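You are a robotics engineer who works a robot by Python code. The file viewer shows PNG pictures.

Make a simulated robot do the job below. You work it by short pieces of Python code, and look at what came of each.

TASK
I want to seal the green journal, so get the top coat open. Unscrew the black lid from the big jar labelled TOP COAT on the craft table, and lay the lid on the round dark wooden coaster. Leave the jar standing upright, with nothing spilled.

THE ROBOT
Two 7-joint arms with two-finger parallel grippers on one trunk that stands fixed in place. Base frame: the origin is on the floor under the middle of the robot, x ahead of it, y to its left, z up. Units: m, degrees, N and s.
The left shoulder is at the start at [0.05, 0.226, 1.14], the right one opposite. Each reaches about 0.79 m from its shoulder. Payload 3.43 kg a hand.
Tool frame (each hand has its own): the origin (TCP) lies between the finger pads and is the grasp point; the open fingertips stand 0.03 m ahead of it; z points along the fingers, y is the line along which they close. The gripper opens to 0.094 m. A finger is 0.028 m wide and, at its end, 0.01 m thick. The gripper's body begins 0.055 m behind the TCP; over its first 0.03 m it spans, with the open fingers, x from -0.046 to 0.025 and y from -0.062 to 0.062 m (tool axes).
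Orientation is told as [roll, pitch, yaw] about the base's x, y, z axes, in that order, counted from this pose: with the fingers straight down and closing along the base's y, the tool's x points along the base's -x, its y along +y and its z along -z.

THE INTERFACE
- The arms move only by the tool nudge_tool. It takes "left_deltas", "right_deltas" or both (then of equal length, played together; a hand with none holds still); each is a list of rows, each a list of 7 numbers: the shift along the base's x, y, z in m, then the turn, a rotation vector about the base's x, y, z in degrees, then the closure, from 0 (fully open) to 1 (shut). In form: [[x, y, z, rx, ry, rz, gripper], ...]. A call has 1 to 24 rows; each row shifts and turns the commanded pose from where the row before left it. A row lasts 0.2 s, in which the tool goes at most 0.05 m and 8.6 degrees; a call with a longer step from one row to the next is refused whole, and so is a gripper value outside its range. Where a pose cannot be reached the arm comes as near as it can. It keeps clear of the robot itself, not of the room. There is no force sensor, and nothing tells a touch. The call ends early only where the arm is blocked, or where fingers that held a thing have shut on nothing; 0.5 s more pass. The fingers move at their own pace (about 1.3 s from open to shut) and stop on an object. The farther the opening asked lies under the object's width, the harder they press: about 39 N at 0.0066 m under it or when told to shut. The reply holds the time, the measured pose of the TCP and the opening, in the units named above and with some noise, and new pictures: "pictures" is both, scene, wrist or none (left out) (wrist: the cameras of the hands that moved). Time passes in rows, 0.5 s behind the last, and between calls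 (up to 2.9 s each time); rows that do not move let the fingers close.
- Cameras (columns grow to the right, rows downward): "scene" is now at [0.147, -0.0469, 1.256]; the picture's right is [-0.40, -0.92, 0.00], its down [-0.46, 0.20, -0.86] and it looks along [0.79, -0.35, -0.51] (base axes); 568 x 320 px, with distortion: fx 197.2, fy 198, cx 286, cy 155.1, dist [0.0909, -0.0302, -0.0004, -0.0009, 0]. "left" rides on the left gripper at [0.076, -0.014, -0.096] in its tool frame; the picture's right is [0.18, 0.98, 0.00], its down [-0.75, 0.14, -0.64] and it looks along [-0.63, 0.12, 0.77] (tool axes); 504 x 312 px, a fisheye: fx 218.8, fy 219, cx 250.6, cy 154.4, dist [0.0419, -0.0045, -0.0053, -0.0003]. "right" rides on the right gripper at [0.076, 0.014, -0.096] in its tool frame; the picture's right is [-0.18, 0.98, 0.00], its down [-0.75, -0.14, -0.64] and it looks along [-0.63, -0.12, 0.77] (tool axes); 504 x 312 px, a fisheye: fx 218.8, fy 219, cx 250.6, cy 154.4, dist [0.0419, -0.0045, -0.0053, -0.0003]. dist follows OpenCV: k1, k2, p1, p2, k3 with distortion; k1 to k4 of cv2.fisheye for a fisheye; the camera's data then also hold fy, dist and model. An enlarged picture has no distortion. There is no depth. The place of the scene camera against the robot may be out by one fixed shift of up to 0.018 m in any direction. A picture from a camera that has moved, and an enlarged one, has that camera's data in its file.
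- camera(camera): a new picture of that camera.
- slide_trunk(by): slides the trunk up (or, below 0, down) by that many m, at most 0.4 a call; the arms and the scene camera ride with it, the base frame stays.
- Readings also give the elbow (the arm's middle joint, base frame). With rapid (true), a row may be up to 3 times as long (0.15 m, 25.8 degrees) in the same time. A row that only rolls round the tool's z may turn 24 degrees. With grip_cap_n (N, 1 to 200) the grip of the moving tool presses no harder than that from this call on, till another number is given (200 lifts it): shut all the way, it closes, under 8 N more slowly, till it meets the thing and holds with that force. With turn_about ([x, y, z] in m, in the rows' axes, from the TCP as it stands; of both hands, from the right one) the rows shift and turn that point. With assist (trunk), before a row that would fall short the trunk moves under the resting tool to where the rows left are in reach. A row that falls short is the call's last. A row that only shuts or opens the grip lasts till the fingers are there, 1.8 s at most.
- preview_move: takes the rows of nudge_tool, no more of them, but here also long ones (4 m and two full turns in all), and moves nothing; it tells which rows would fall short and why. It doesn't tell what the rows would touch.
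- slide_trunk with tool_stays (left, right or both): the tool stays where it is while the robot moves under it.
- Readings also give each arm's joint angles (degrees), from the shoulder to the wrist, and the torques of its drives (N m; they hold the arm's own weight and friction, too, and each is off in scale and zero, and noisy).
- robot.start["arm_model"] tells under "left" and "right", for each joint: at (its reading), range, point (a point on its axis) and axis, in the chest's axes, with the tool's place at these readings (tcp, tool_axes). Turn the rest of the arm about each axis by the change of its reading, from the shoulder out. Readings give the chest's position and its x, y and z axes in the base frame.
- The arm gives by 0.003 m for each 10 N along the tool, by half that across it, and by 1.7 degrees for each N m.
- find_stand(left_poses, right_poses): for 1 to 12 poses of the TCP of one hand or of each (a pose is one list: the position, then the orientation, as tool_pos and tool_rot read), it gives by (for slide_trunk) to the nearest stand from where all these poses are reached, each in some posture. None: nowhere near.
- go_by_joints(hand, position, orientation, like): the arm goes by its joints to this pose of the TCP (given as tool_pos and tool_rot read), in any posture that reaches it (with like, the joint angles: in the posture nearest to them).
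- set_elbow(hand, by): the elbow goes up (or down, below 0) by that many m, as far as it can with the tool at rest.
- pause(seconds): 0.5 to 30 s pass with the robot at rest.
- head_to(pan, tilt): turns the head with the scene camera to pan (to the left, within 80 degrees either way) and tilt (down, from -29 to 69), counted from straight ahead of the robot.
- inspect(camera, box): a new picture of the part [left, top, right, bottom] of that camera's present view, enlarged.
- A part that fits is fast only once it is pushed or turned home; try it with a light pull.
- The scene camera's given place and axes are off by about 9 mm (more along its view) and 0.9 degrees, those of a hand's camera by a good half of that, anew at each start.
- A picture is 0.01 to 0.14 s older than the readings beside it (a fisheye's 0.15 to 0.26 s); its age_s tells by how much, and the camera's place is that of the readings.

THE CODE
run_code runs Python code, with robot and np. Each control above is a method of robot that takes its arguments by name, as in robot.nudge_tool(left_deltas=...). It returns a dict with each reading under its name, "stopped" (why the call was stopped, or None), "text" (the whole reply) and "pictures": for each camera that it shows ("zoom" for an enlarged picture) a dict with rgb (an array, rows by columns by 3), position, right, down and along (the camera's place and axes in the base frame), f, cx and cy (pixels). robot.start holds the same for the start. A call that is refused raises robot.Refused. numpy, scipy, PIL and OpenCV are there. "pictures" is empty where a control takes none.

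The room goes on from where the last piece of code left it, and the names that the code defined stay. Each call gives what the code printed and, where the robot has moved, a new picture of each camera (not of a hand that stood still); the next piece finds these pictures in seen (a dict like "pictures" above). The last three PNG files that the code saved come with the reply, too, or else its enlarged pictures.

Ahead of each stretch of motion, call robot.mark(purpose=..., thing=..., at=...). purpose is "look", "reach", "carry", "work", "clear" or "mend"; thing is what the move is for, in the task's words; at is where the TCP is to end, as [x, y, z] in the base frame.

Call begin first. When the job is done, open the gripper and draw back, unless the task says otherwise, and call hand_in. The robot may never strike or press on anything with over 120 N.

Request:
begin()

```text
The code runs in /workdir/runs/start0.
time: 0.0
left_tool_pos: [0.3446, -0.0415, 1.124]
left_tool_rot: [0.0, 0.1, 0.1]
left_opening: 0.0941
left_joint angles: [117.2, 8.4, -86.4, 94.9, -62.4, 94.7, -91.4]
left_joint torques: [10.85, 2.11, 5.03, -2.92, 0.04, -0.05, 0.16]
left_elbow: [0.3162, 0.25, 1.2809]
right_tool_pos: [0.2658, -0.3124, 1.0981]
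right_tool_rot: [0.1, 0.0, 0.0]
right_opening: 0.094
right_joint angles: [13.4, 115.4, 11.0, 133.0, -54.9, 90.3, -137.5]
right_joint torques: [3.6, 6.79, 4.35, -2.98, 0.01, 0.06, -0.04]
right_elbow: [0.0378, -0.4967, 1.2745]
trunk travel left (down, up): [-0.168, 0.099]
chest position: [0.0001, -0.0004, 1.1401]
chest axes: [[1.0, 0.0002, 0.0], [-0.0002, 1.0, 0.0], [0.0, 0.0, 1.0]]
head pan, tilt: [-23.7, 30.4]
at 0 s; pictures: scene, right, left
```

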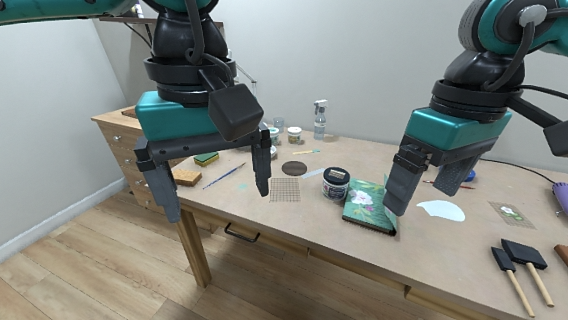

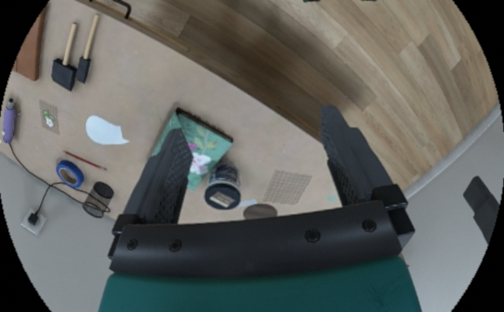

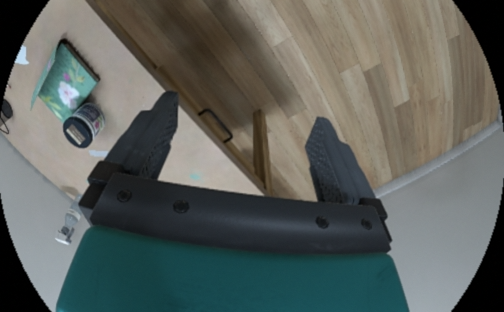

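```python
import cv2, json
from PIL import Image
print(robot.start.keys())
for k,p in robot.start['pictures'].items():
    print(k,{a:(b if a!='rgb' else b.shape) for a,b in p.items()})
print(robot.start['arm_model'])
z1=robot.inspect(camera='scene',box=[255,130,415,250])
z2=robot.inspect(camera='scene',box=[305,155,375,210])
z3=robot.inspect(camera='scene',box=[240,90,340,170])
print(z1['text'])
```

```text
dict_keys(['stopped', 'text', 'time', 'left_tool_pos', 'left_tool_rot', 'left_opening', 'left_joint angles', 'left_joint torques', 'left_elbow', 'right_tool_pos', 'right_tool_rot', 'right_opening', 'right_joint angles', 'right_joint torques', 'right_elbow', 'trunk travel left (down, up)', 'chest position', 'chest axes', 'head pan, tilt', 'pictures', 'arm_model'])
scene {'position': array([ 0.147 , -0.0469,  1.256 ]), 'right': array([-0.4013, -0.9159,  0.    ]), 'down': array([-0.4632,  0.2029, -0.8627]), 'along': array([ 0.7902, -0.3462, -0.5057]), 'f': 197.2, 'cx': 286.0, 'cy': 155.1, 'fy': 198.0, 'dist': array([ 0.0909, -0.0302, -0.0004, -0.0009,  0.    ]), 'model': 'radial', 'age_s': 0.037, 'rgb': (320, 568, 3)}
right {'position': array([ 0.1894, -0.2971,  1.1939]), 'right': array([1.834e-01, 9.831e-01, 2.000e-04]), 'down': array([ 0.7527, -0.1405,  0.6433]), 'along': array([ 0.6324, -0.1178, -0.7656]), 'f': 218.8, 'cx': 250.6, 'cy': 154.4, 'fy': 219.0, 'dist': array([ 0.0419, -0.0045, -0.0053, -0.0003]), 'model': 'fisheye', 'age_s': 0.201, 'rgb': (312, 504, 3)}
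left {'position': array([ 0.2671, -0.0554,  1.2208]), 'right': array([-1.879e-01,  9.822e-01, -4.000e-04]), 'down': array([0.7525, 0.1441, 0.6426]), 'along': array([ 0.6312,  0.1204, -0.7662]), 'f': 218.8, 'cx': 250.6, 'cy': 154.4, 'fy': 219.0, 'dist': array([ 0.0419, -0.0045, -0.0053, -0.0003]), 'model': 'fisheye', 'age_s': 0.209, 'rgb': (312, 504, 3)}
{'left': {'at': [117.22, 8.41, -86.42, 94.94, -62.39, 94.74, -91.38], 'range': [[-66.0, 170.0], [-23.0, 147.0], [-147.0, 147.0], [2.0, 144.0], [-164.0, 164.0], [-115.0, 115.0], [-172.0, 172.0]], 'point': [[0.05, 0.1612, 0.0], [0.05, 0.2256, 0.0], [0.1302, 0.2389, 0.0412], [0.3193, 0.2503, 0.1399], [0.3393, 0.1578, 0.1569], [0.3443, -0.0414, 0.1735], [0.3443, -0.0414, 0.1185]], 'axis': [[0.0, -1.0, 0.0], [-0.4574, 0.0, 0.8892], [-0.8797, -0.1462, -0.4525], [0.4646, -0.0617, -0.8833], [-0.0251, 0.9963, -0.0828], [0.9997, 0.0251, -0.0006], [0.0006, 0.0002, 1.0]], 'slides': [False, False, False, False, False, False, False], 'tcp': [0.3442, -0.0414, -0.0165], 'tool_axes': [[-1.0, -0.0011, 0.0006], [-0.0011, 1.0, -0.0002], [-0.0006, -0.0002, -1.0]]}, 'right': {'at': [13.41, 115.36, 11.03, 132.98, -54.92, 90.32, -137.48], 'range': [[-66.0, 170.0], [-23.0, 147.0], [-147.0, 147.0], [2.0, 144.0], [-164.0, 164.0], [-115.0, 115.0], [-172.0, 172.0]], 'point': [[0.05, -0.1612, 0.0], [0.05, -0.2256, 0.0], [0.0409, -0.308, 0.038], [0.0381, -0.4985, 0.1345], [0.1185, -0.447, 0.1465], [0.2658, -0.3119, 0.1476], [0.2658, -0.3119, 0.0926]], 'axis': [[0.0, -1.0, 0.0], [-0.9727, 0.0, -0.232], [-0.0993, -0.9037, 0.4166], [-0.3919, 0.4203, 0.8184], [0.7369, 0.676, 0.0057], [-0.676, 0.7369, 0.0001], [0.0, 0.0001, -1.0]], 'slides': [False, False, False, False, False, False, False], 'tcp': [0.2658, -0.3118, -0.0424], 'tool_axes': [[-1.0, -0.0002, 0.0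], [-0.0002, 1.0, 0.0001], [0.0, 0.0001, -1.0]]}}
2.71 times; it has an f, cx and cy of its own
at 0 s; pictures: 002_zoom.png, 003_zoom.png, 004_zoom.png
```

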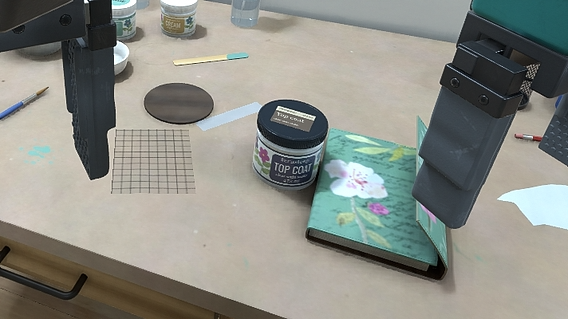

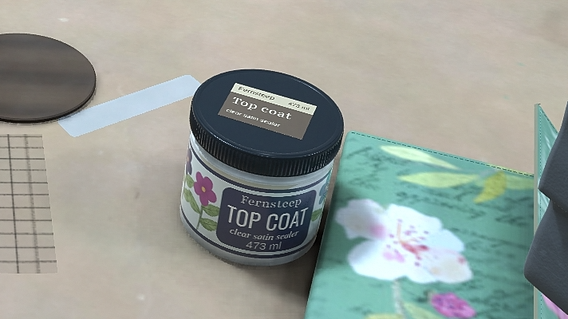

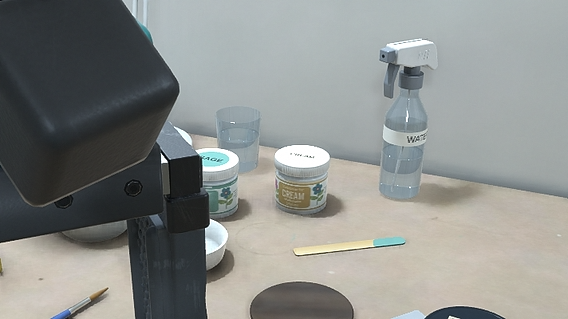

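```python
for z in (z1,z2,z3):
    p=z['pictures']['zoom'];print({a:(b if a!='rgb' else b.shape) for a,b in p.items()})
r1=robot.inspect(camera='right',box=[180,150,280,230])
l1=robot.inspect(camera='left',box=[40,90,130,170])
r2=robot.inspect(camera='right',box=[130,85,340,225])
for z in (r1,l1,r2):
    p=z['pictures']['zoom'];print({a:(b if a!='rgb' else b.shape) for a,b in p.items()})
```

```text
{'position': array([ 0.147 , -0.0469,  1.256 ]), 'right': array([-0.4013, -0.9159,  0.    ]), 'down': array([-0.4632,  0.2029, -0.8627]), 'along': array([ 0.7902, -0.3462, -0.5057]), 'f': 535.1, 'cx': 156.0, 'cy': 67.5, 'age_s': 0.037, 'rgb': (319, 568, 3)}
{'position': array([ 0.147 , -0.0469,  1.256 ]), 'right': array([-0.4013, -0.9159,  0.    ]), 'down': array([-0.4632,  0.2029, -0.8627]), 'along': array([ 0.7902, -0.3462, -0.5057]), 'f': 1156.9, 'cx': -28.6, 'cy': 0.4, 'age_s': 0.037, 'rgb': (319, 568, 3)}
{'position': array([ 0.147 , -0.0469,  1.256 ]), 'right': array([-0.4013, -0.9159,  0.    ]), 'down': array([-0.4632,  0.2029, -0.8627]), 'along': array([ 0.7902, -0.3462, -0.5057]), 'f': 795.7, 'cx': 267.9, 'cy': 259.1, 'age_s': 0.037, 'rgb': (319, 568, 3)}
{'position': array([ 0.1894, -0.2971,  1.1939]), 'right': array([1.834e-01, 9.831e-01, 2.000e-04]), 'down': array([ 0.7527, -0.1405,  0.6433]), 'along': array([ 0.6324, -0.1178, -0.7656]), 'f': 1038.3, 'cx': 358.4, 'cy': 70.8, 'age_s': 0.201, 'rgb': (504, 504, 3)}
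{'position': array([ 0.2671, -0.0554,  1.2208]), 'right': array([-1.879e-01,  9.822e-01, -4.000e-04]), 'down': array([0.7525, 0.1441, 0.6426]), 'along': array([ 0.6312,  0.1204, -0.7662]), 'f': 624.0, 'cx': 882.7, 'cy': 355.4, 'age_s': 0.209, 'rgb': (504, 504, 3)}
{'position': array([ 0.1894, -0.2971,  1.1939]), 'right': array([1.834e-01, 9.831e-01, 2.000e-04]), 'down': array([ 0.7527, -0.1405,  0.6433]), 'along': array([ 0.6324, -0.1178, -0.7656]), 'f': 470.1, 'cx': 294.9, 'cy': 250.2, 'age_s': 0.201, 'rgb': (504, 504, 3)}
at 0 s; pictures: 005_zoom.png, 006_zoom.png, 007_zoom.png
```

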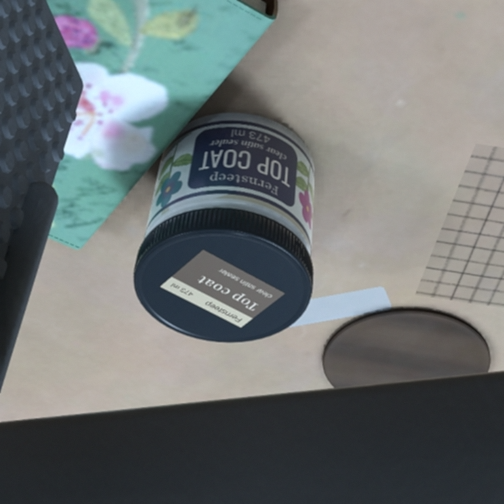

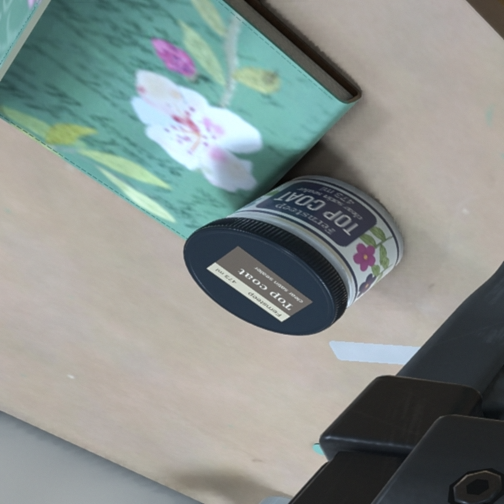

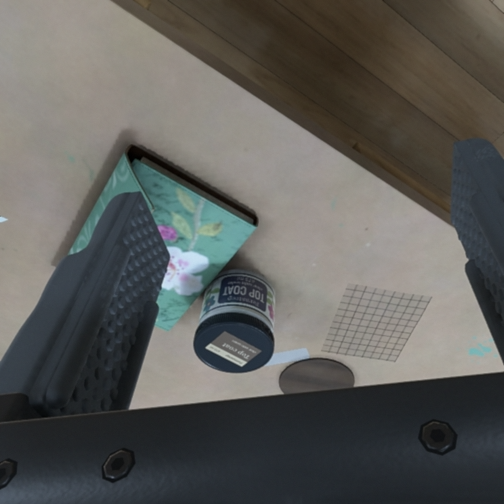

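```python
def P(z): return z['pictures']['zoom']
def ray(p,u,v):
    if 'dist' in p:
        K=np.array([[p['f'],0,p['cx']],[0,p['fy'],p['cy']],[0,0,1.]])
        pt=np.array([[[u,v]]],float)
        if p['model']=='fisheye': x,y=cv2.fisheye.undistortPoints(pt,K,np.array(p['dist']).reshape(4,1))[0,0]
        else: x,y=cv2.undistortPoints(pt,K,np.array(p['dist']))[0,0]
    else: x,y=(u-p['cx'])/p['f'],(v-p['cy'])/p['f']
    d=x*p['right']+y*p['down']+p['along']
    return np.array(p['position']),d/np.linalg.norm(d)
def proj(p,X):
    X=np.atleast_2d(X)-p['position']
    c=np.stack([X@p['right'],X@p['down'],X@p['along']],1)
    if 'dist' in p:
        K=np.array([[p['f'],0,p['cx']],[0,p['fy'],p['cy']],[0,0,1.]])
        if p['model']=='fisheye': return cv2.fisheye.projectPoints(c.reshape(-1,1,3),np.zeros(3),np.zeros(3),K,np.array(p['dist']).reshape(4,1))[0].reshape(-1,2)
        return cv2.projectPoints(c,np.zeros(3),np.zeros(3),K,np.array(p['dist']))[0].reshape(-1,2)
    return np.stack([c[:,0]/c[:,2]*p['f']+p['cx'],c[:,1]/c[:,2]*p['f']+p['cy']],1)
def tri(*obs):
    A=np.zeros((3,3));b=np.zeros(3);rs=[ray(*o) for o in obs]
    for o,d in rs:
        M=np.eye(3)-np.outer(d,d);A+=M;b+=M@o
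    X=np.linalg.solve(A,b)
    return X,[float(np.round(np.linalg.norm(np.cross(X-o,d)),4)) for o,d in rs]
def onz(p,u,v,z):
    o,d=ray(p,u,v);return o+d*(z-o[2])/d[2]
np.set_printoptions(precision=4,suppress=True,linewidth=160)
S=[(235,83),(316,106),(305,138),(218,114)]
R=[(242,328),(160,287),(202,251),(285,292)]
L=[(279,321),(207,268),(237,246),(313,301)]
for s,r,l in zip(S,R,L):
    print(tri((P(z2),*s),(P(r1),*r),(P(l1),*l)), tri((P(r1),*r),(P(l1),*l)), tri((P(z2),*s),(P(r1),*r)))
print('tape corner',tri((P(z2),194,76),(P(l1),331,342)))
print('tape corner',tri((P(z2),72,137),(P(r1),384,287)))
print('grid', tri((P(z1),189,130),(P(r2),323,351)), tri((P(z1),195,193),(P(r2),349,284)), tri((P(z1),110,194),(P(r2),432,296)), tri((P(z1),116,129),(P(r2),396,361)))
print('journal near-left corner', tri((P(z1),306,227),(P(r2),256,226),(P(l1),358,99)))
print('journal far-left corner', tri((P(z2),349,131),(P(r1),80,249)))
def save(name,z,s=2):
    im=Image.fromarray(P(z)['rgb'] if 'pictures' in z else z['rgb']);im.resize((im.width*s,im.height*s),Image.LANCZOS).save(name)
save('a.png',z2);save('b.png',r1);save('c.png',l1)
```

```text
(array([ 0.6254, -0.4392,  0.8536]), [0.0065, 0.0078, 0.004]) (array([ 0.6212, -0.4386,  0.8599]), [0.0051, 0.0051]) (array([ 0.6409, -0.4459,  0.8432]), [0.0063, 0.0063])
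(array([ 0.5883, -0.473 ,  0.8502]), [0.0064, 0.008, 0.0045]) (array([ 0.5841, -0.472 ,  0.8565]), [0.0055, 0.0055]) (array([ 0.6058, -0.4828,  0.8373]), [0.006, 0.006])
(array([ 0.5638, -0.444 ,  0.8513]), [0.0052, 0.0076, 0.004]) (array([ 0.5609, -0.4433,  0.8567]), [0.0054, 0.0054]) (array([ 0.5763, -0.4505,  0.8423]), [0.0057, 0.0057])
(array([ 0.6038, -0.4113,  0.851 ]), [0.005, 0.0073, 0.004]) (array([ 0.6006, -0.4109,  0.8562]), [0.0052, 0.0052]) (array([ 0.6159, -0.4161,  0.8432]), [0.0054, 0.0054])
tape corner (array([ 0.6396, -0.4139,  0.8498]), [0.0008, 0.0008])
tape corner (array([ 0.7308, -0.3807,  0.7565]), [0.0052, 0.0052])
grid (array([ 0.7302, -0.3567,  0.7656]), [0.0052, 0.0052]) (array([ 0.6113, -0.3056,  0.7587]), [0.0045, 0.0045]) (array([ 0.6523, -0.2015,  0.76  ]), [0.0039, 0.0039]) (array([ 0.7743, -0.2547,  0.7662]), [0.0039, 0.0039])
journal near-left corner (array([ 0.486 , -0.3931,  0.7728]), [0.0038, 0.008, 0.0093])
journal far-left corner (array([ 0.6514, -0.5613,  0.762 ]), [0.0052, 0.0052])
at 0 s; pictures: a.png, b.png, c.png
```

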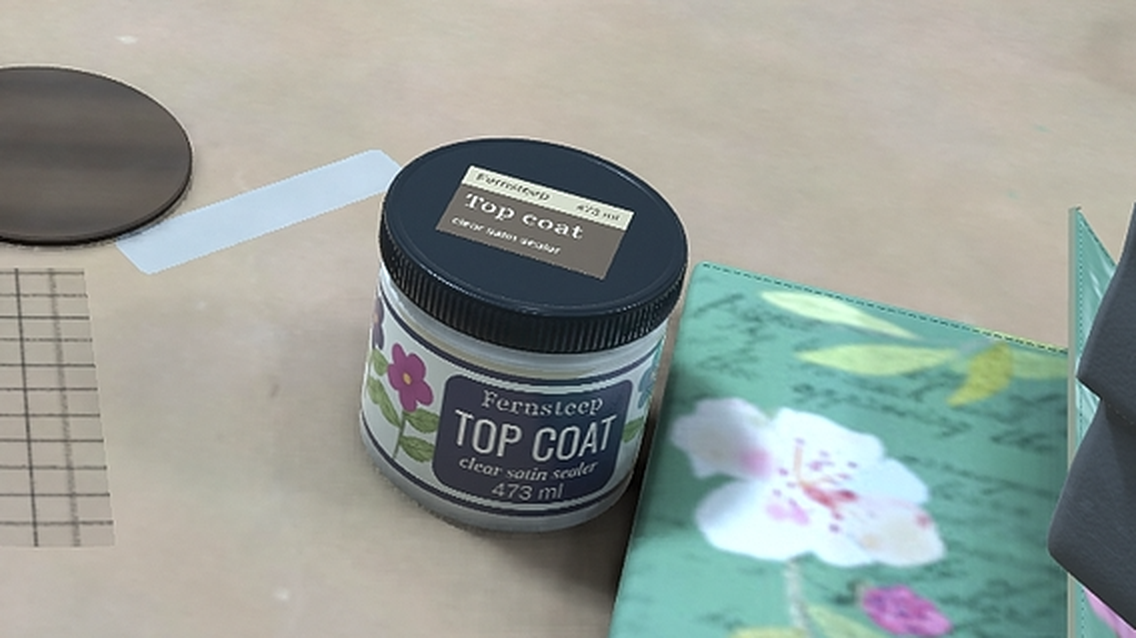

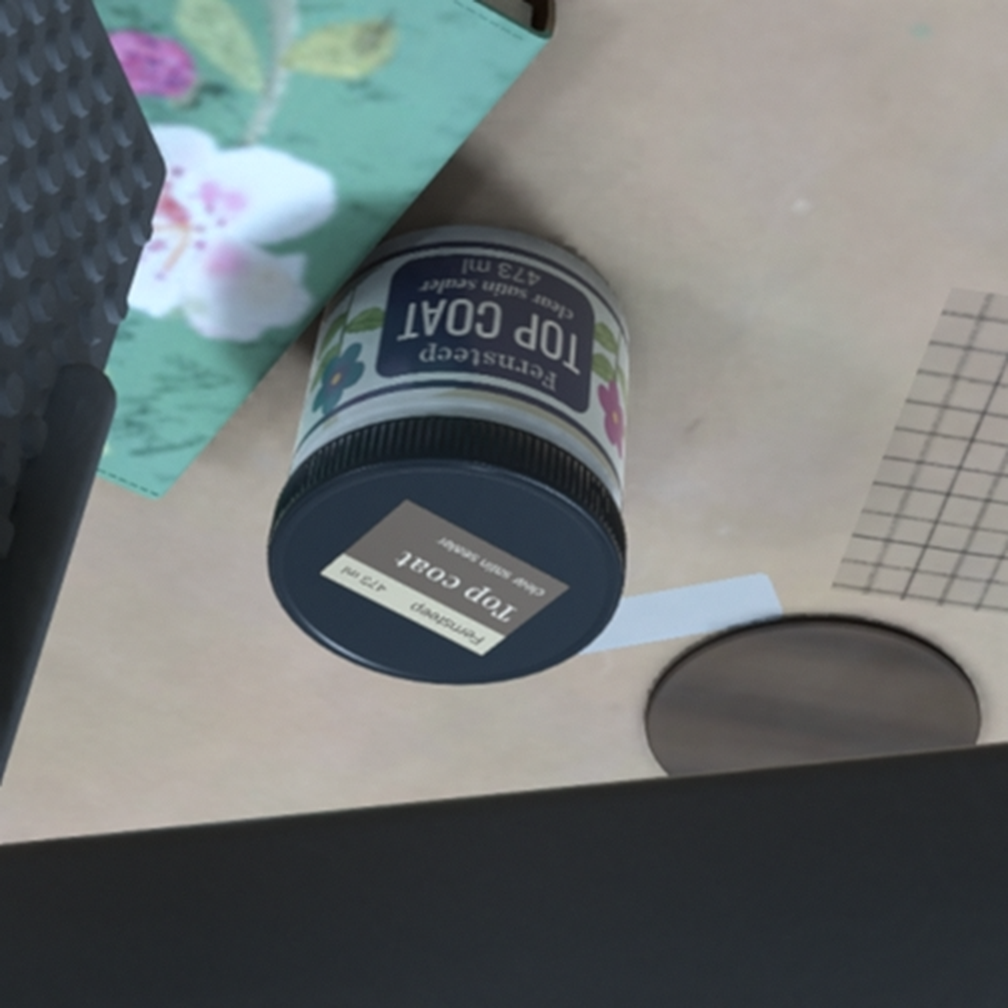

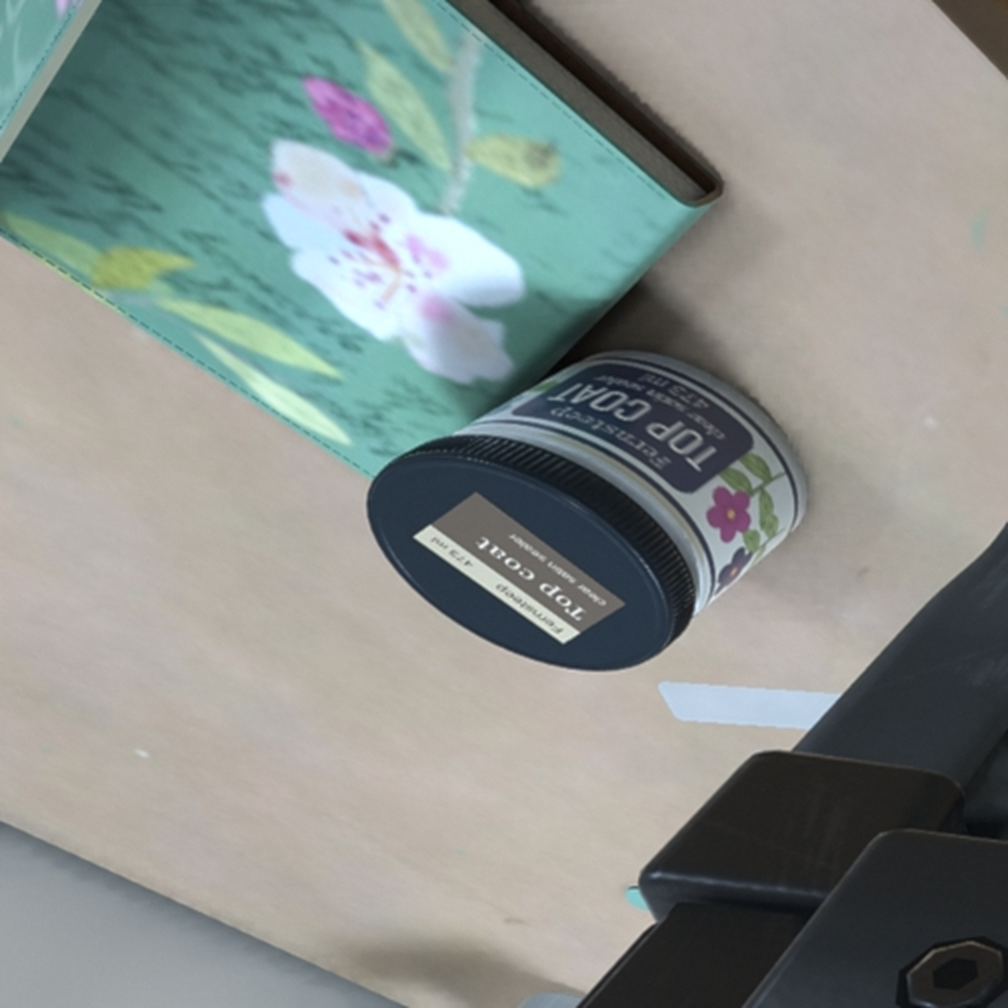

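```python
def circ(pts):
    pts=np.array(pts)[:,:2];A=np.c_[2*pts,np.ones(len(pts))];b=(pts**2).sum(1)
    s=np.linalg.lstsq(A,b,rcond=None)[0];r=np.sqrt(s[2]+s[0]**2+s[1]**2)
    return s[:2],2*r,np.linalg.norm(pts-s[:2],axis=1)-r
for zt in (0.84,0.85,0.86):
    print(zt,circ([onz(P(r1),u/2,v/2,zt) for u,v in [(270,565),(300,630),(380,675),(460,685),(560,662),(620,600),(600,520),(520,470),(430,457),(340,477),(290,515)]]))
    print(zt,circ([onz(P(z2),u/2,v/2,zt) for u,v in [(384,210),(410,163),(500,138),(600,160),(670,210),(686,255),(650,300),(560,318),(470,298),(405,255)]]))
for zt in (0.75,0.76,0.77):
    print('coaster',zt,circ([onz(P(z1),u,v,zt) for u,v in [(144,102),(178,83),(214,102),(180,122),(155,89),(204,116)]]))
    print('coaster',zt,circ([onz(P(r1),u/2,v/2,zt) for u,v in [(647,720),(700,645),(820,620),(930,650),(980,720),(665,770)]]))
print('edge',[onz(P(r2),u,v,0.76) for u,v in [(113,0),(452,223)]])
print('journal',[onz(P(r2),u,v,0.785) for u,v in [(256,226),(167,331),(127,154)]])
z4=robot.inspect(camera='scene',box=[150,110,310,220])
z5=robot.inspect(camera='scene',box=[330,150,470,260])
z6=robot.inspect(camera='scene',box=[150,170,568,320])
```

```text
0.84 (array([ 0.6198, -0.4513]), np.float64(0.09639200328307226), array([-0.0006,  0.0004,  0.0012,  0.0003, -0.0009, -0.0009,  0.0003,  0.001 ,  0.0007, -0.0004, -0.0011]))
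0.84 (array([ 0.6016, -0.4427]), np.float64(0.09083260943752665), array([-0.0006,  0.0001,  0.0015, -0.0005, -0.001 , -0.0001,  0.0004,  0.0009, -0.    , -0.0007]))
0.85 (array([ 0.6076, -0.4469]), np.float64(0.09366829592837499), array([-0.0006,  0.0004,  0.0011,  0.0003, -0.0009, -0.0009,  0.0003,  0.001 ,  0.0007, -0.0004, -0.0011]))
0.85 (array([ 0.5907, -0.4332]), np.float64(0.08864913324914049), array([-0.0006,  0.0001,  0.0014, -0.0005, -0.001 , -0.0001,  0.0004,  0.0009, -0.    , -0.0007]))
0.86 (array([ 0.5954, -0.4426]), np.float64(0.09094458857366164), array([-0.0006,  0.0004,  0.0011,  0.0003, -0.0009, -0.0009,  0.0002,  0.0009,  0.0006, -0.0004, -0.0011]))
0.86 (array([ 0.5797, -0.4237]), np.float64(0.08646565706072201), array([-0.0006,  0.0001,  0.0014, -0.0005, -0.001 , -0.0001,  0.0004,  0.0009, -0.    , -0.0007]))
coaster 0.75 (array([ 0.8182, -0.3835]), np.float64(0.11619187874206235), array([ 0.0011,  0.0007,  0.0006,  0.0002, -0.0017, -0.001 ]))
coaster 0.75 (array([ 0.8353, -0.3825]), np.float64(0.12205344015825963), array([-0.0011,  0.0009,  0.0003, -0.0011,  0.0006,  0.0004]))
coaster 0.76 (array([ 0.8049, -0.3769]), np.float64(0.11389559655348805), array([ 0.0011,  0.0007,  0.0006,  0.0002, -0.0017, -0.001 ]))
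coaster 0.76 (array([ 0.8208, -0.3806]), np.float64(0.11930386953068366), array([-0.0011,  0.0009,  0.0002, -0.001 ,  0.0006,  0.0004]))
coaster 0.77 (array([ 0.7916, -0.3702]), np.float64(0.11159931436490132), array([ 0.0011,  0.0006,  0.0006,  0.0002, -0.0016, -0.001 ]))
coaster 0.77 (array([ 0.8062, -0.3786]), np.float64(0.11655429890309896), array([-0.0011,  0.0009,  0.0002, -0.001 ,  0.0005,  0.0004]))
edge [array([ 0.2524, -0.4629,  0.76  ]), array([ 0.5408, -0.1788,  0.76  ])]
journal [array([ 0.4855, -0.3953,  0.785 ]), array([ 0.6337, -0.5527,  0.785 ]), array([ 0.3775, -0.4977,  0.785 ])]
at 0 s; pictures: 008_zoom.png, 009_zoom.png, 010_zoom.png
```

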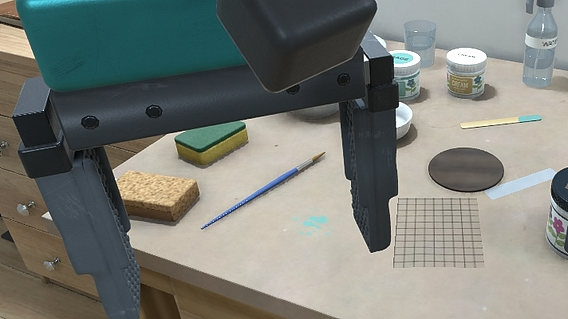

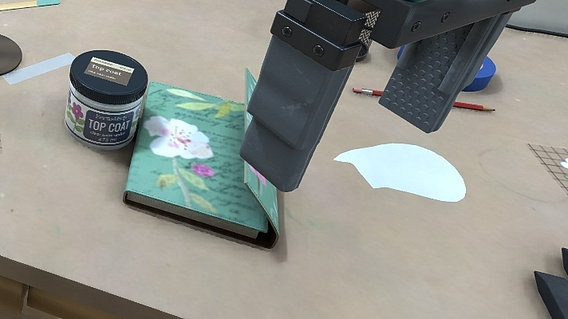

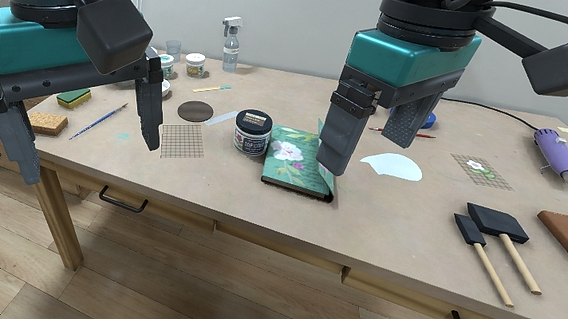

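```python
def tiles(cam,x0,y0,x1,y1,w,h):
    out=[]
    nx=int(np.ceil((x1-x0-w)/(w*0.9)))+1; ny=int(np.ceil((y1-y0-h)/(h*0.9)))+1
    for y in np.linspace(y0,y1-h,ny):
        for x in np.linspace(x0,x1-w,nx):
            try: out.append(P(robot.inspect(camera=cam,box=[int(x),int(y),int(x+w),int(y+h)])))
            except robot.Refused as e: print(cam,x,y,e)
    return out
import time
t=time.time()
T0={'scene':tiles('scene',60,100,568,320,120,68),'right':tiles('right',20,0,450,230,85,85),'left':tiles('left',10,0,440,200,85,85)}
print({k:len(v) for k,v in T0.items()},time.time()-t)
def ortho(ts,z,xr,yr,res,cam=None):
    # rows: x decreasing, cols: y decreasing
    xs=np.arange(xr[1],xr[0],-res);ys=np.arange(yr[1],yr[0],-res)
    X,Y=np.meshgrid(xs,ys,indexing='ij');W=np.stack([X.ravel(),Y.ravel(),np.full(X.size,z)],1)
    acc=np.zeros(X.shape+(3,));ws=np.zeros(X.shape)
    for p in ts:
        q=dict(p); 
        if cam: q.update(cam)
        uv=proj(q,W).reshape(X.shape+(2,)).astype(np.float32);h,w=p['rgb'].shape[:2]
        wt=np.clip(np.minimum(np.minimum(uv[...,0],w-1-uv[...,0]),np.minimum(uv[...,1],h-1-uv[...,1])),0,40)
        wt=wt*(((W-q['position'])@q['along']).reshape(X.shape)>0)
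        if wt.max()<=0: continue
        acc+=cv2.remap(p['rgb'],uv[...,0],uv[...,1],cv2.INTER_LINEAR)*wt[...,None];ws+=wt
    return (acc/np.maximum(ws,1e-6)[...,None]).astype(np.uint8),xs,ys
O={k:ortho(T0[k],0.76,(0.0,1.0),(-1.2,-0.05),0.001) for k in T0}
F={k:ortho(T0[k],0.0,(0.0,1.7),(-0.9,0.9),0.002) for k in T0}
Image.fromarray(np.hstack([O[k][0] for k in O])).resize((1725,500)).save('a.png')
Image.fromarray(np.hstack([F[k][0] for k in O])).resize((1800,567)).save('b.png')
```

```text
{'scene': 20, 'right': 18, 'left': 18} 18.18933606147766
at 0 s; pictures: a.png, b.png
```

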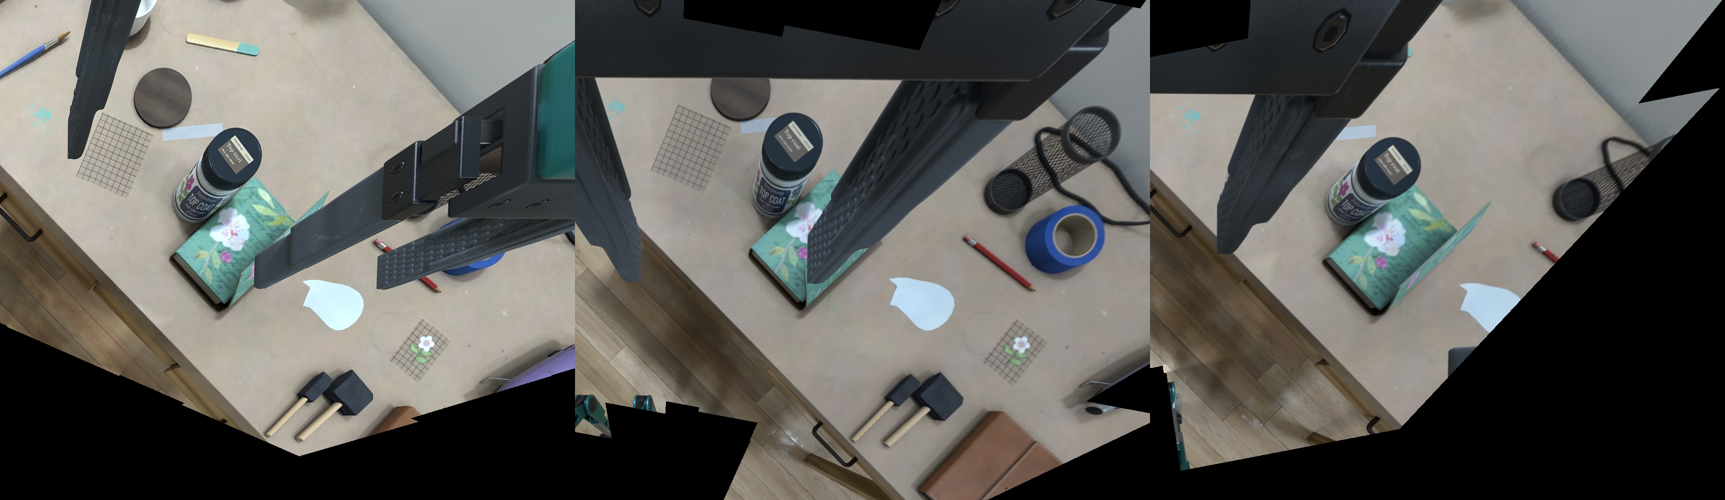

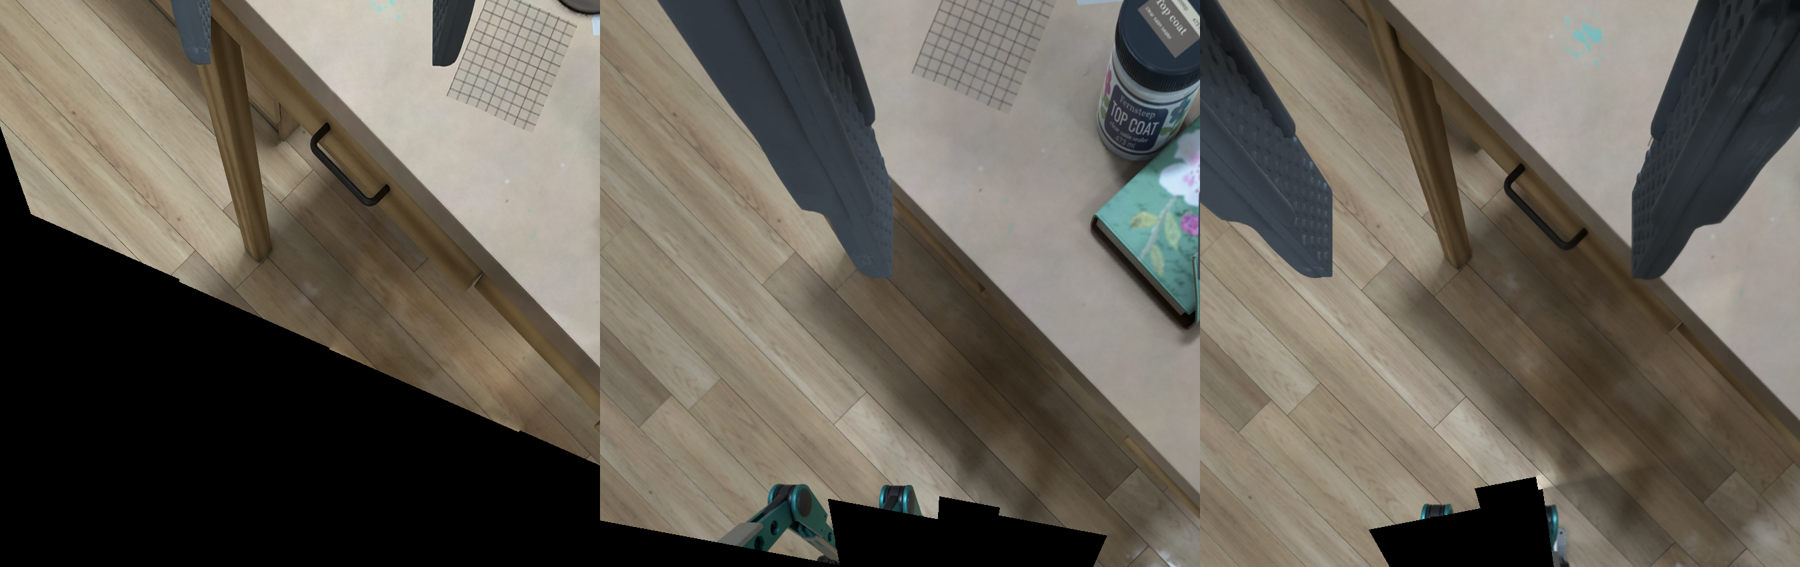

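```python
from scipy.spatial.transform import Rotation as Rot
from scipy.optimize import least_squares
def hp(im,s1=1.0,s2=6):
    g=cv2.cvtColor(im,cv2.COLOR_RGB2GRAY).astype(np.float32)
    g=np.log(g+10)
    return cv2.GaussianBlur(g,(0,0),s1)-cv2.GaussianBlur(g,(0,0),s2)
def match(oa,ob,z,half=18,search=40,thr=0.7,n=1200,rt=1.2,md=10):
    a,b=hp(oa[0]),hp(ob[0]);xs,ys=oa[1],oa[2];res=xs[0]-xs[1]
    va=cv2.erode((oa[0].sum(2)>0).astype(np.uint8),np.ones((2*half+15,)*2));vb=cv2.erode((ob[0].sum(2)>0).astype(np.uint8),np.ones((2*half+15,)*2))
    pts=cv2.goodFeaturesToTrack(a,n,0.0005,md,mask=va&vb,blockSize=7)
    A=[];B=[]
    if pts is None: return np.zeros((0,3)),np.zeros((0,3))
    for u,v in pts[:,0].astype(int):
        m=half+search
        if u<m or v<m or u>=a.shape[1]-m or v>=a.shape[0]-m: continue
        r=cv2.matchTemplate(b[v-m:v+m+1,u-m:u+m+1],a[v-half:v+half+1,u-half:u+half+1],cv2.TM_CCOEFF_NORMED)
        _,mx,_,(i,j)=cv2.minMaxLoc(r)
        if mx<thr or i in(0,2*search) or j in(0,2*search): continue
        H=np.array([[r[j,i+1]+r[j,i-1]-2*mx,(r[j+1,i+1]+r[j-1,i-1]-r[j+1,i-1]-r[j-1,i+1])/4],[0,r[j+1,i]+r[j-1,i]-2*mx]]);H[1,0]=H[0,1]
        ev=np.linalg.eigvalsh(-H)
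        if ev[0]<0.12*ev[1]: continue
        d=-np.linalg.solve(H,[(r[j,i+1]-r[j,i-1])/2,(r[j+1,i]-r[j-1,i])/2])
        A.append((u,v));B.append((u+i-search+d[0],v+j-search+d[1]))
    if len(A)<6: return np.zeros((0,3)),np.zeros((0,3))
    A=np.array(A,float);B=np.array(B,float)
    f=lambda Q:np.c_[xs[0]-Q[:,1]*res,ys[0]-Q[:,0]*res,np.full(len(Q),z)]
    return f(A),f(B)
C0={k:T0[k][0] for k in T0}
def camR(p):
    M=np.stack([p['right'],p['down'],p['along']],1);u,_,vt=np.linalg.svd(M);return u@vt
def bearing(p,X):
    d=(X-p['position'])@np.stack([p['right'],p['down'],p['along']],1);return d/np.linalg.norm(d,axis=1,keepdims=True)
J={k:ortho(T0[k],0.785,(0.33,0.70),(-0.72,-0.33),0.0007) for k in T0}
Ld={k:ortho(T0[k],0.853,(0.50,0.70),(-0.54,-0.34),0.0005) for k in T0}
M0=[]
for nm,OO,z,kw in (('floor',F,0.0,dict(search=35,thr=0.6)),('table',O,0.76,dict(search=45,thr=0.7,n=3000,md=7,half=12)),('journal',J,0.785,dict(search=45)),('lid',Ld,0.853,dict(search=60,half=14,md=6))):
    for a,b in (('scene','right'),('scene','left'),('right','left')):
        A,B=match(OO[a],OO[b],z,**kw)
        print(nm,a,b,len(A))
        M0.append((nm,a,b,A,B))
import matplotlib
```

```text
floor scene right 59
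floor scene left 99
floor right left 203
table scene right 347
table scene left 279
table right left 144
journal scene right 70
journal scene left 194
journal right left 70
lid scene right 56
lid scene left 60
lid right left 33
Traceback (most recent call last):
  File "code6", line 42, in <module>
    import matplotlib
ModuleNotFoundError: No module named 'matplotlib'
at 0 s; pictures: none, as the robot has not moved
```

```python
def ransac(A,B,t,aff=False):
    if aff: H,m=cv2.estimateAffine2D(A[:,:2].astype(np.float32)*1000,B[:,:2].astype(np.float32)*1000,ransacReprojThreshold=t*1000,maxIters=20000)
    else: H,m=cv2.findHomography(A[:,:2]*1000,B[:,:2]*1000,cv2.RANSAC,t*1000,maxIters=20000,confidence=0.9999)
    return m.ravel()>0
def near(A,c,r): return np.linalg.norm(A[:,:2]-c,axis=1)<r
MM=[]
vis={k:O[k][0].copy() for k in O}
for nm,a,b,A,B in M0:
    k=np.ones(len(A),bool)
    if nm=='table': k=~near(A,(0.52,-0.54),0.17)&~near(A,(0.66,-0.49),0.10)&((A[:,:2]-[0.5408,-0.1788])@[0.702,-0.712]>0.02)
    if nm=='journal': k=near(A,(0.49,-0.49),0.075)
    if nm=='lid': k=near(A,(0.595,-0.44),0.04)
    A,B=A[k],B[k]
    if len(A)<6: continue
    m=ransac(A,B,{'floor':0.002,'table':0.0008,'journal':0.0006,'lid':0.0004}[nm],aff=nm in('lid','journal'))
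    print(nm,a,b,len(A),m.sum(),np.median(B[m]-A[m],0))
    MM.append((nm,a,b,bearing(C0[a],A[m]),bearing(C0[b],B[m])))
names=['scene','right','left'];pl=['table','journal','lid']
def cams(x):
    return {k:(C0[k]['position']+x[6*i:6*i+3],Rot.from_rotvec(x[6*i+3:6*i+6]).as_matrix()@camR(C0[k])) for i,k in enumerate(names)}
def resid(x):
    c=cams(x);zs=dict(zip(pl,x[18:]));zs['floor']=0;r=[]
    for nm,a,b,da,db in MM:
        d=da@c[a][1].T;X=c[a][0]+d*((zs[nm]-c[a][0][2])/d[:,2:3])
        e=(X-c[b][0])@c[b][1];e/=np.linalg.norm(e,axis=1,keepdims=True)
        r.append(((e-db)/0.0006).ravel())
    pr=np.r_[[0.009]*3,[np.radians(0.6)]*3,[0.003]*3,[np.radians(0.35)]*3,[0.003]*3,[np.radians(0.35)]*3]
    r=np.concatenate(r);r=np.sign(r)*np.sqrt(np.log1p(r**2))
    return np.r_[r,x[:18]/pr]
sol=least_squares(resid,np.r_[np.zeros(18),0.76,0.785,0.853],x_scale=0.01)
x0=sol.x;print(x0[:18].reshape(3,6)*[1000,1000,1000,57.3,57.3,57.3],x0[18:],np.sqrt(np.mean(sol.fun**2)))
print(np.sqrt(np.diag(np.linalg.inv(sol.jac.T@sol.jac))))
CC={k:dict(position=v[0],right=v[1][:,0],down=v[1][:,1],along=v[1][:,2]) for k,v in cams(x0).items()}
def fix(p,k): q=dict(p);q.update(CC[k]);return q
zT,zJ,zL=x0[18:]
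print(circ([onz(fix(P(r1),'right'),u/2,v/2,zL-0.002) for u,v in [(270,565),(300,630),(380,675),(460,685),(560,662),(620,600),(600,520),(520,470),(430,457),(340,477),(290,515)]]))
print(circ([onz(fix(P(z2),'scene'),u/2,v/2,zL-0.002) for u,v in [(384,210),(410,163),(500,138),(600,160),(670,210),(686,255),(650,300),(560,318),(470,298),(405,255)]]))
print('coaster',circ([onz(fix(P(z1),'scene'),u,v,zT+0.006) for u,v in [(144,102),(178,83),(214,102),(180,122),(155,89),(204,116)]]))
```

```text
floor scene right 59 55 [-0.0046 -0.0018  0.    ]
floor scene left 99 86 [-0.0204  0.0015  0.    ]
floor right left 203 193 [-0.0138  0.0026  0.    ]
table scene right 256 160 [ 0.0025 -0.0284  0.    ]
table scene left 36 19 [-0.005  -0.0118  0.    ]
table right left 55 15 [-0.0125  0.0118  0.    ]
journal scene right 49 36 [ 0.0075 -0.0143  0.    ]
journal scene left 107 105 [-0.0046 -0.0085  0.    ]
journal right left 45 44 [-0.0121  0.0064  0.    ]
lid scene right 48 48 [ 0.0152 -0.0145  0.    ]
lid scene left 49 43 [ 0.0001 -0.0073  0.    ]
lid right left 31 31 [-0.015   0.0071  0.    ]
[[-3.3847  7.1417 19.2083 -0.3088  1.308  -0.1317]
 [-4.0238 -1.4162 -3.637   0.0949  0.678   0.2599]
 [ 4.3838  0.6283  0.7182 -0.1472  0.5805  0.0109]] [0.7585 0.7802 0.8467] 0.3460921092891516
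[0.0021 0.0021 0.0022 0.0006 0.0008 0.0039 0.0021 0.0021 0.002  0.0006 0.0008 0.0039 0.0021 0.0021 0.0021 0.0006 0.0009 0.0039 0.0014 0.0014 0.0015]
(array([ 0.5959, -0.4444]), np.float64(0.0919745685144068), array([-0.0002,  0.0006,  0.0009, -0.    , -0.0009, -0.0005,  0.0004,  0.0007,  0.0003, -0.0005, -0.0009]))
(array([ 0.5943, -0.4449]), np.float64(0.09139103624386719), array([-0.0001, -0.0002,  0.0007, -0.0004, -0.0003,  0.0003, -0.0001,  0.0002, -0.0001, -0.0001]))
coaster (array([ 0.7912, -0.375 ]), np.float64(0.11248598063985425), array([ 0.0021,  0.    ,  0.0016, -0.0004, -0.002 , -0.0014]))
at 0 s; pictures: none, as the robot has not moved
```

```python
def virt(ts,cam,target,f=6000,size=(1100,1100),up=(0,0,1)):
    pos=cam['position'];a=np.array(target)-pos;a/=np.linalg.norm(a);r=np.cross(a,up);r/=np.linalg.norm(r);d=np.cross(a,r)
    v=dict(position=pos,right=r,down=d,along=a,f=f,cx=size[0]/2,cy=size[1]/2)
    U,V=np.meshgrid(np.arange(size[0]),np.arange(size[1]))
    W=pos+((U.ravel()-v['cx'])/f)[:,None]*r+((V.ravel()-v['cy'])/f)[:,None]*d+a
    acc=np.zeros(U.shape+(3,));ws=np.zeros(U.shape)
    for p in ts:
        q=dict(p);q.update(cam)
        uv=proj(q,W).reshape(U.shape+(2,)).astype(np.float32);h,w=p['rgb'].shape[:2]
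        wt=np.clip(np.minimum(np.minimum(uv[...,0],w-1-uv[...,0]),np.minimum(uv[...,1],h-1-uv[...,1])),0,40)
        if wt.max()<=0: continue
        acc+=cv2.remap(p['rgb'],uv[...,0],uv[...,1],cv2.INTER_CUBIC)*wt[...,None];ws+=wt
    v['rgb']=(acc/np.maximum(ws,1e-6)[...,None]).clip(0,255).astype(np.uint8);return v
def ring(c,d,z,n=120):
    t=np.linspace(0,2*np.pi,n,endpoint=False);return np.c_[c[0]+d/2*np.cos(t),c[1]+d/2*np.sin(t),np.full(n,z)]
def draw(v,sets,name):
    im=v['rgb'].copy()
    for X,col in sets:
        for u,w in proj(v,X):
            if abs(u)<1e4 and abs(w)<1e4: cv2.circle(im,(int(round(u)),int(round(w))),1,col,-1)
    Image.fromarray(im).save(name)
jc=np.array([0.595,-0.4446])
V={k:virt(T0[k],CC[k],[*jc,0.805],f=5000,size=(1000,1000)) for k in T0}
for k,n in zip(V,'abc'):
    draw(V[k],[(ring(jc,0.090,zL-0.002),(255,0,0)),(ring(jc,0.090,zL-0.017),(255,255,0)),(ring(jc,0.088,zT+0.004),(0,255,0))],n+'.png')
```

```text
at 0 s; pictures: a.png, b.png, c.png
```

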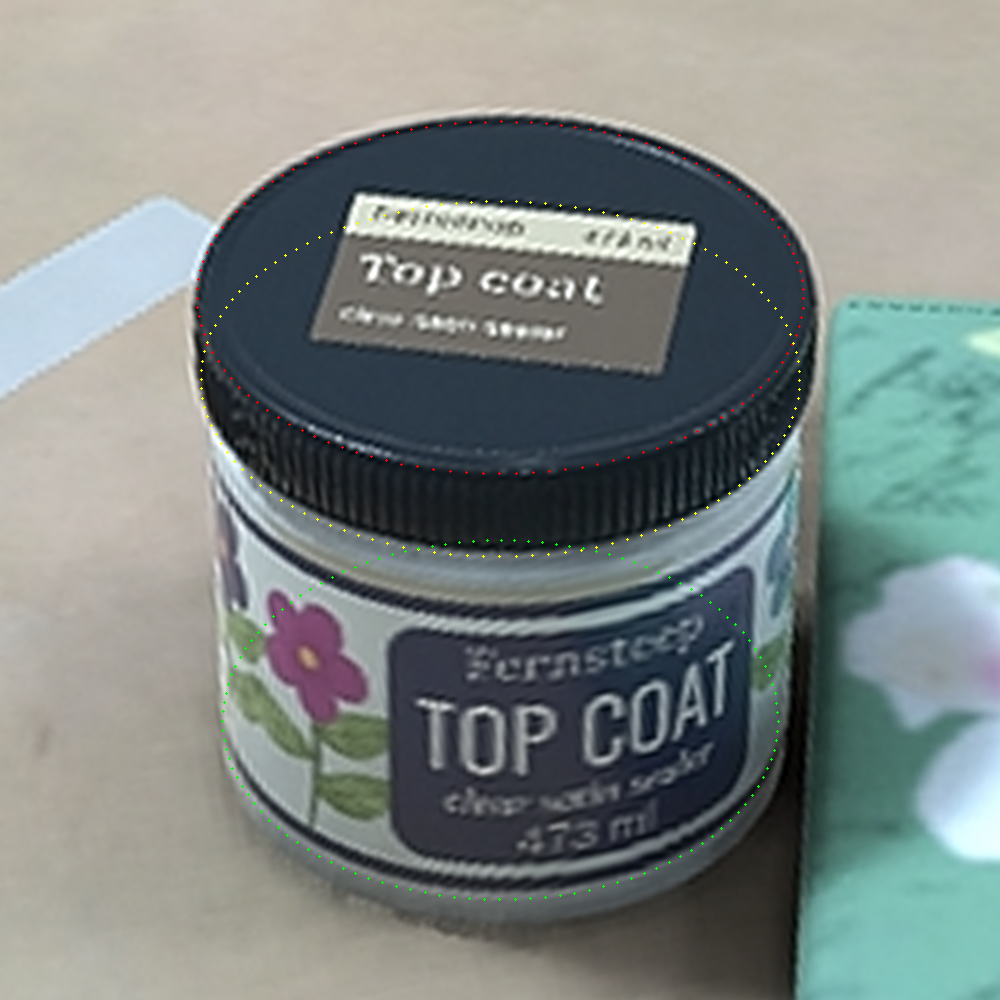

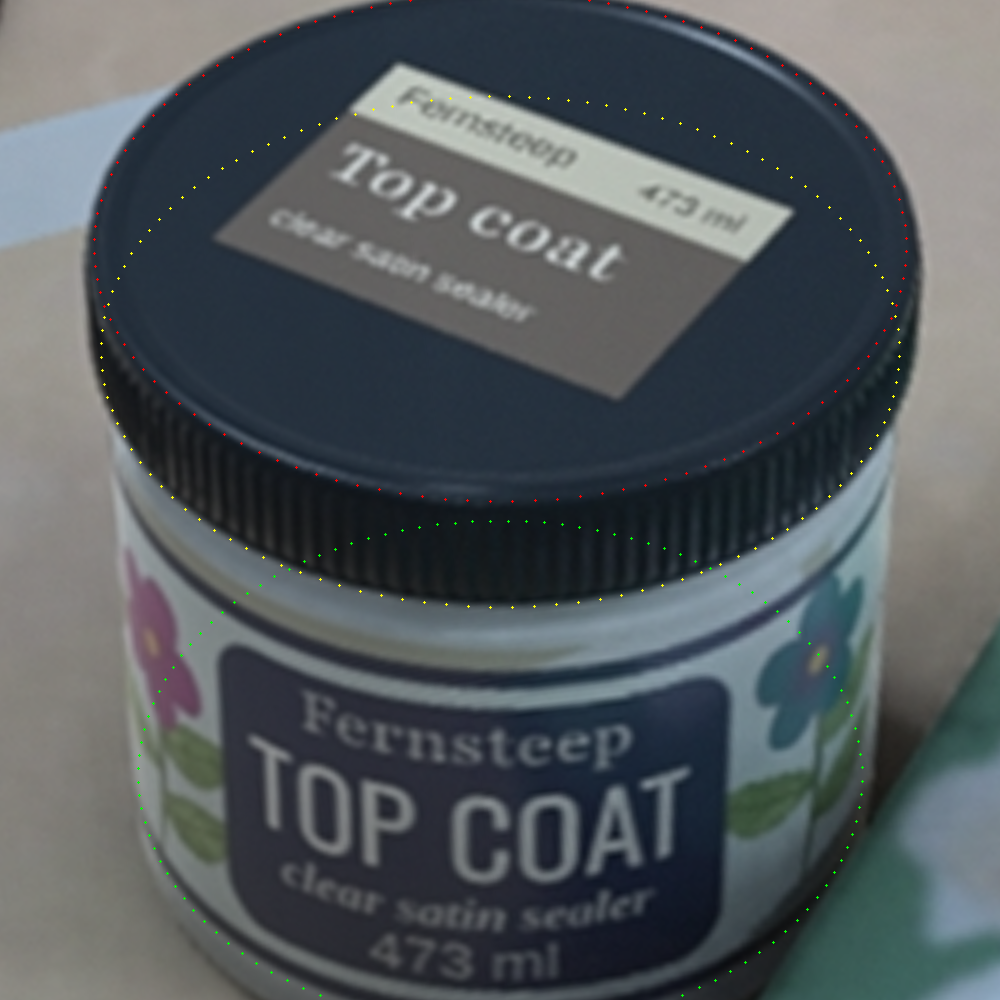

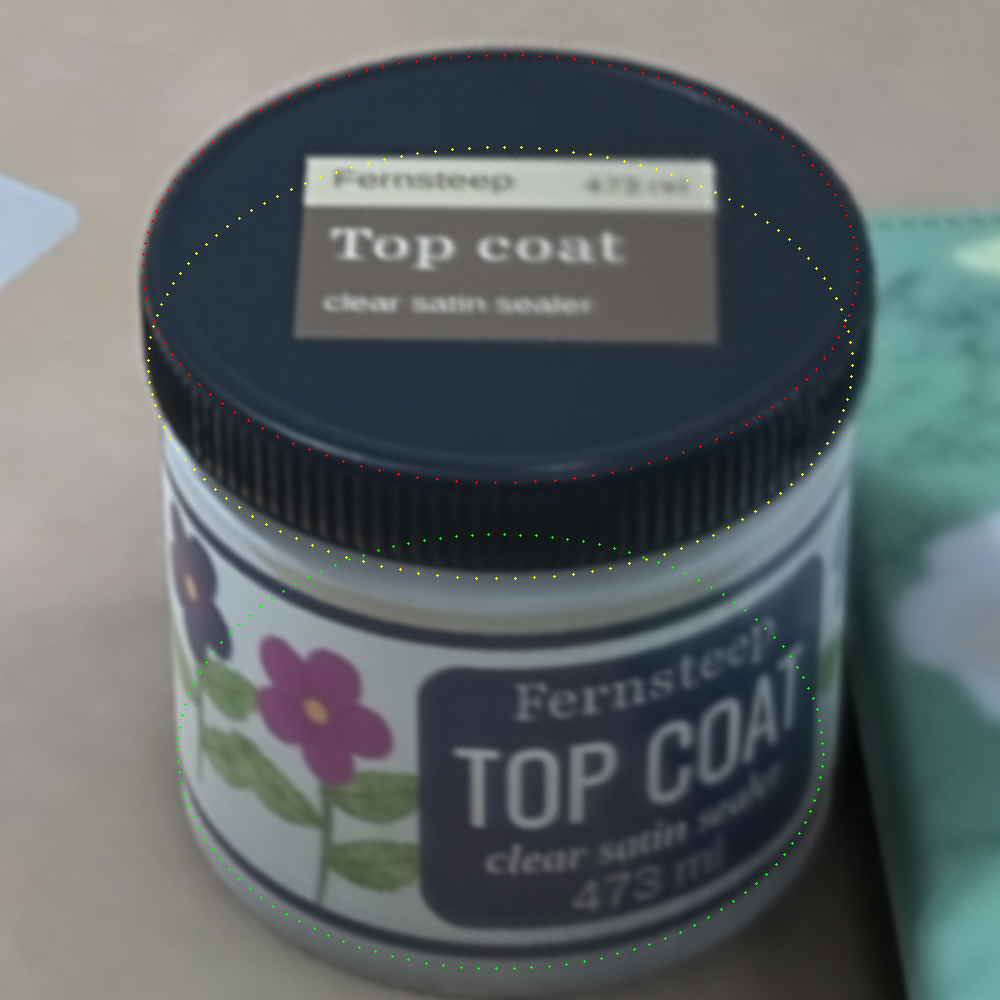

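```python
st=robot.start
R0=np.diag([-1.,1,-1])
def Rtool(rpy): return Rot.from_euler('xyz',rpy,degrees=True).as_matrix()@R0
def rpy(R): return Rot.from_matrix(R@R0).as_euler('xyz',degrees=True)
def pose(s,h): return np.array(s[h+'_tool_pos']),Rtool(s[h+'_tool_rot'])
T0['scene']+=tiles('scene',110,0,568,110,120,68)
def fingerpts(p,R,w=0.047):
    L=[]
    for sy in(-1,1):
        for z in np.arange(-0.05,0.0301,0.002):
            for x in(-0.014,0.014): L.append((x,sy*w,z))
        for x in np.arange(-0.014,0.0141,0.002): L.append((x,sy*w,0.03));L.append((x,sy*w,0.0))
    return p+np.array(L)@R.T
pR,RR=pose(st,'right');pL,RL=pose(st,'left')
vsr=virt(T0['scene'],CC['scene'],pR+[0,0,0.02],f=2000,size=(1100,1000))
vsl=virt(T0['scene'],CC['scene'],pL+[0,0,0.02],f=1800,size=(1100,1000))
draw(vsr,[(fingerpts(pR,RR),(255,0,0))],'a.png');draw(vsl,[(fingerpts(pL,RL),(255,0,0))],'b.png')
vrr=virt(T0['right'],CC['right'],pR,f=1000,size=(1300,800))
draw(vrr,[(fingerpts(pR,RR),(255,0,0))],'c.png')
```

```text
at 0 s; pictures: a.png, b.png, c.png
```

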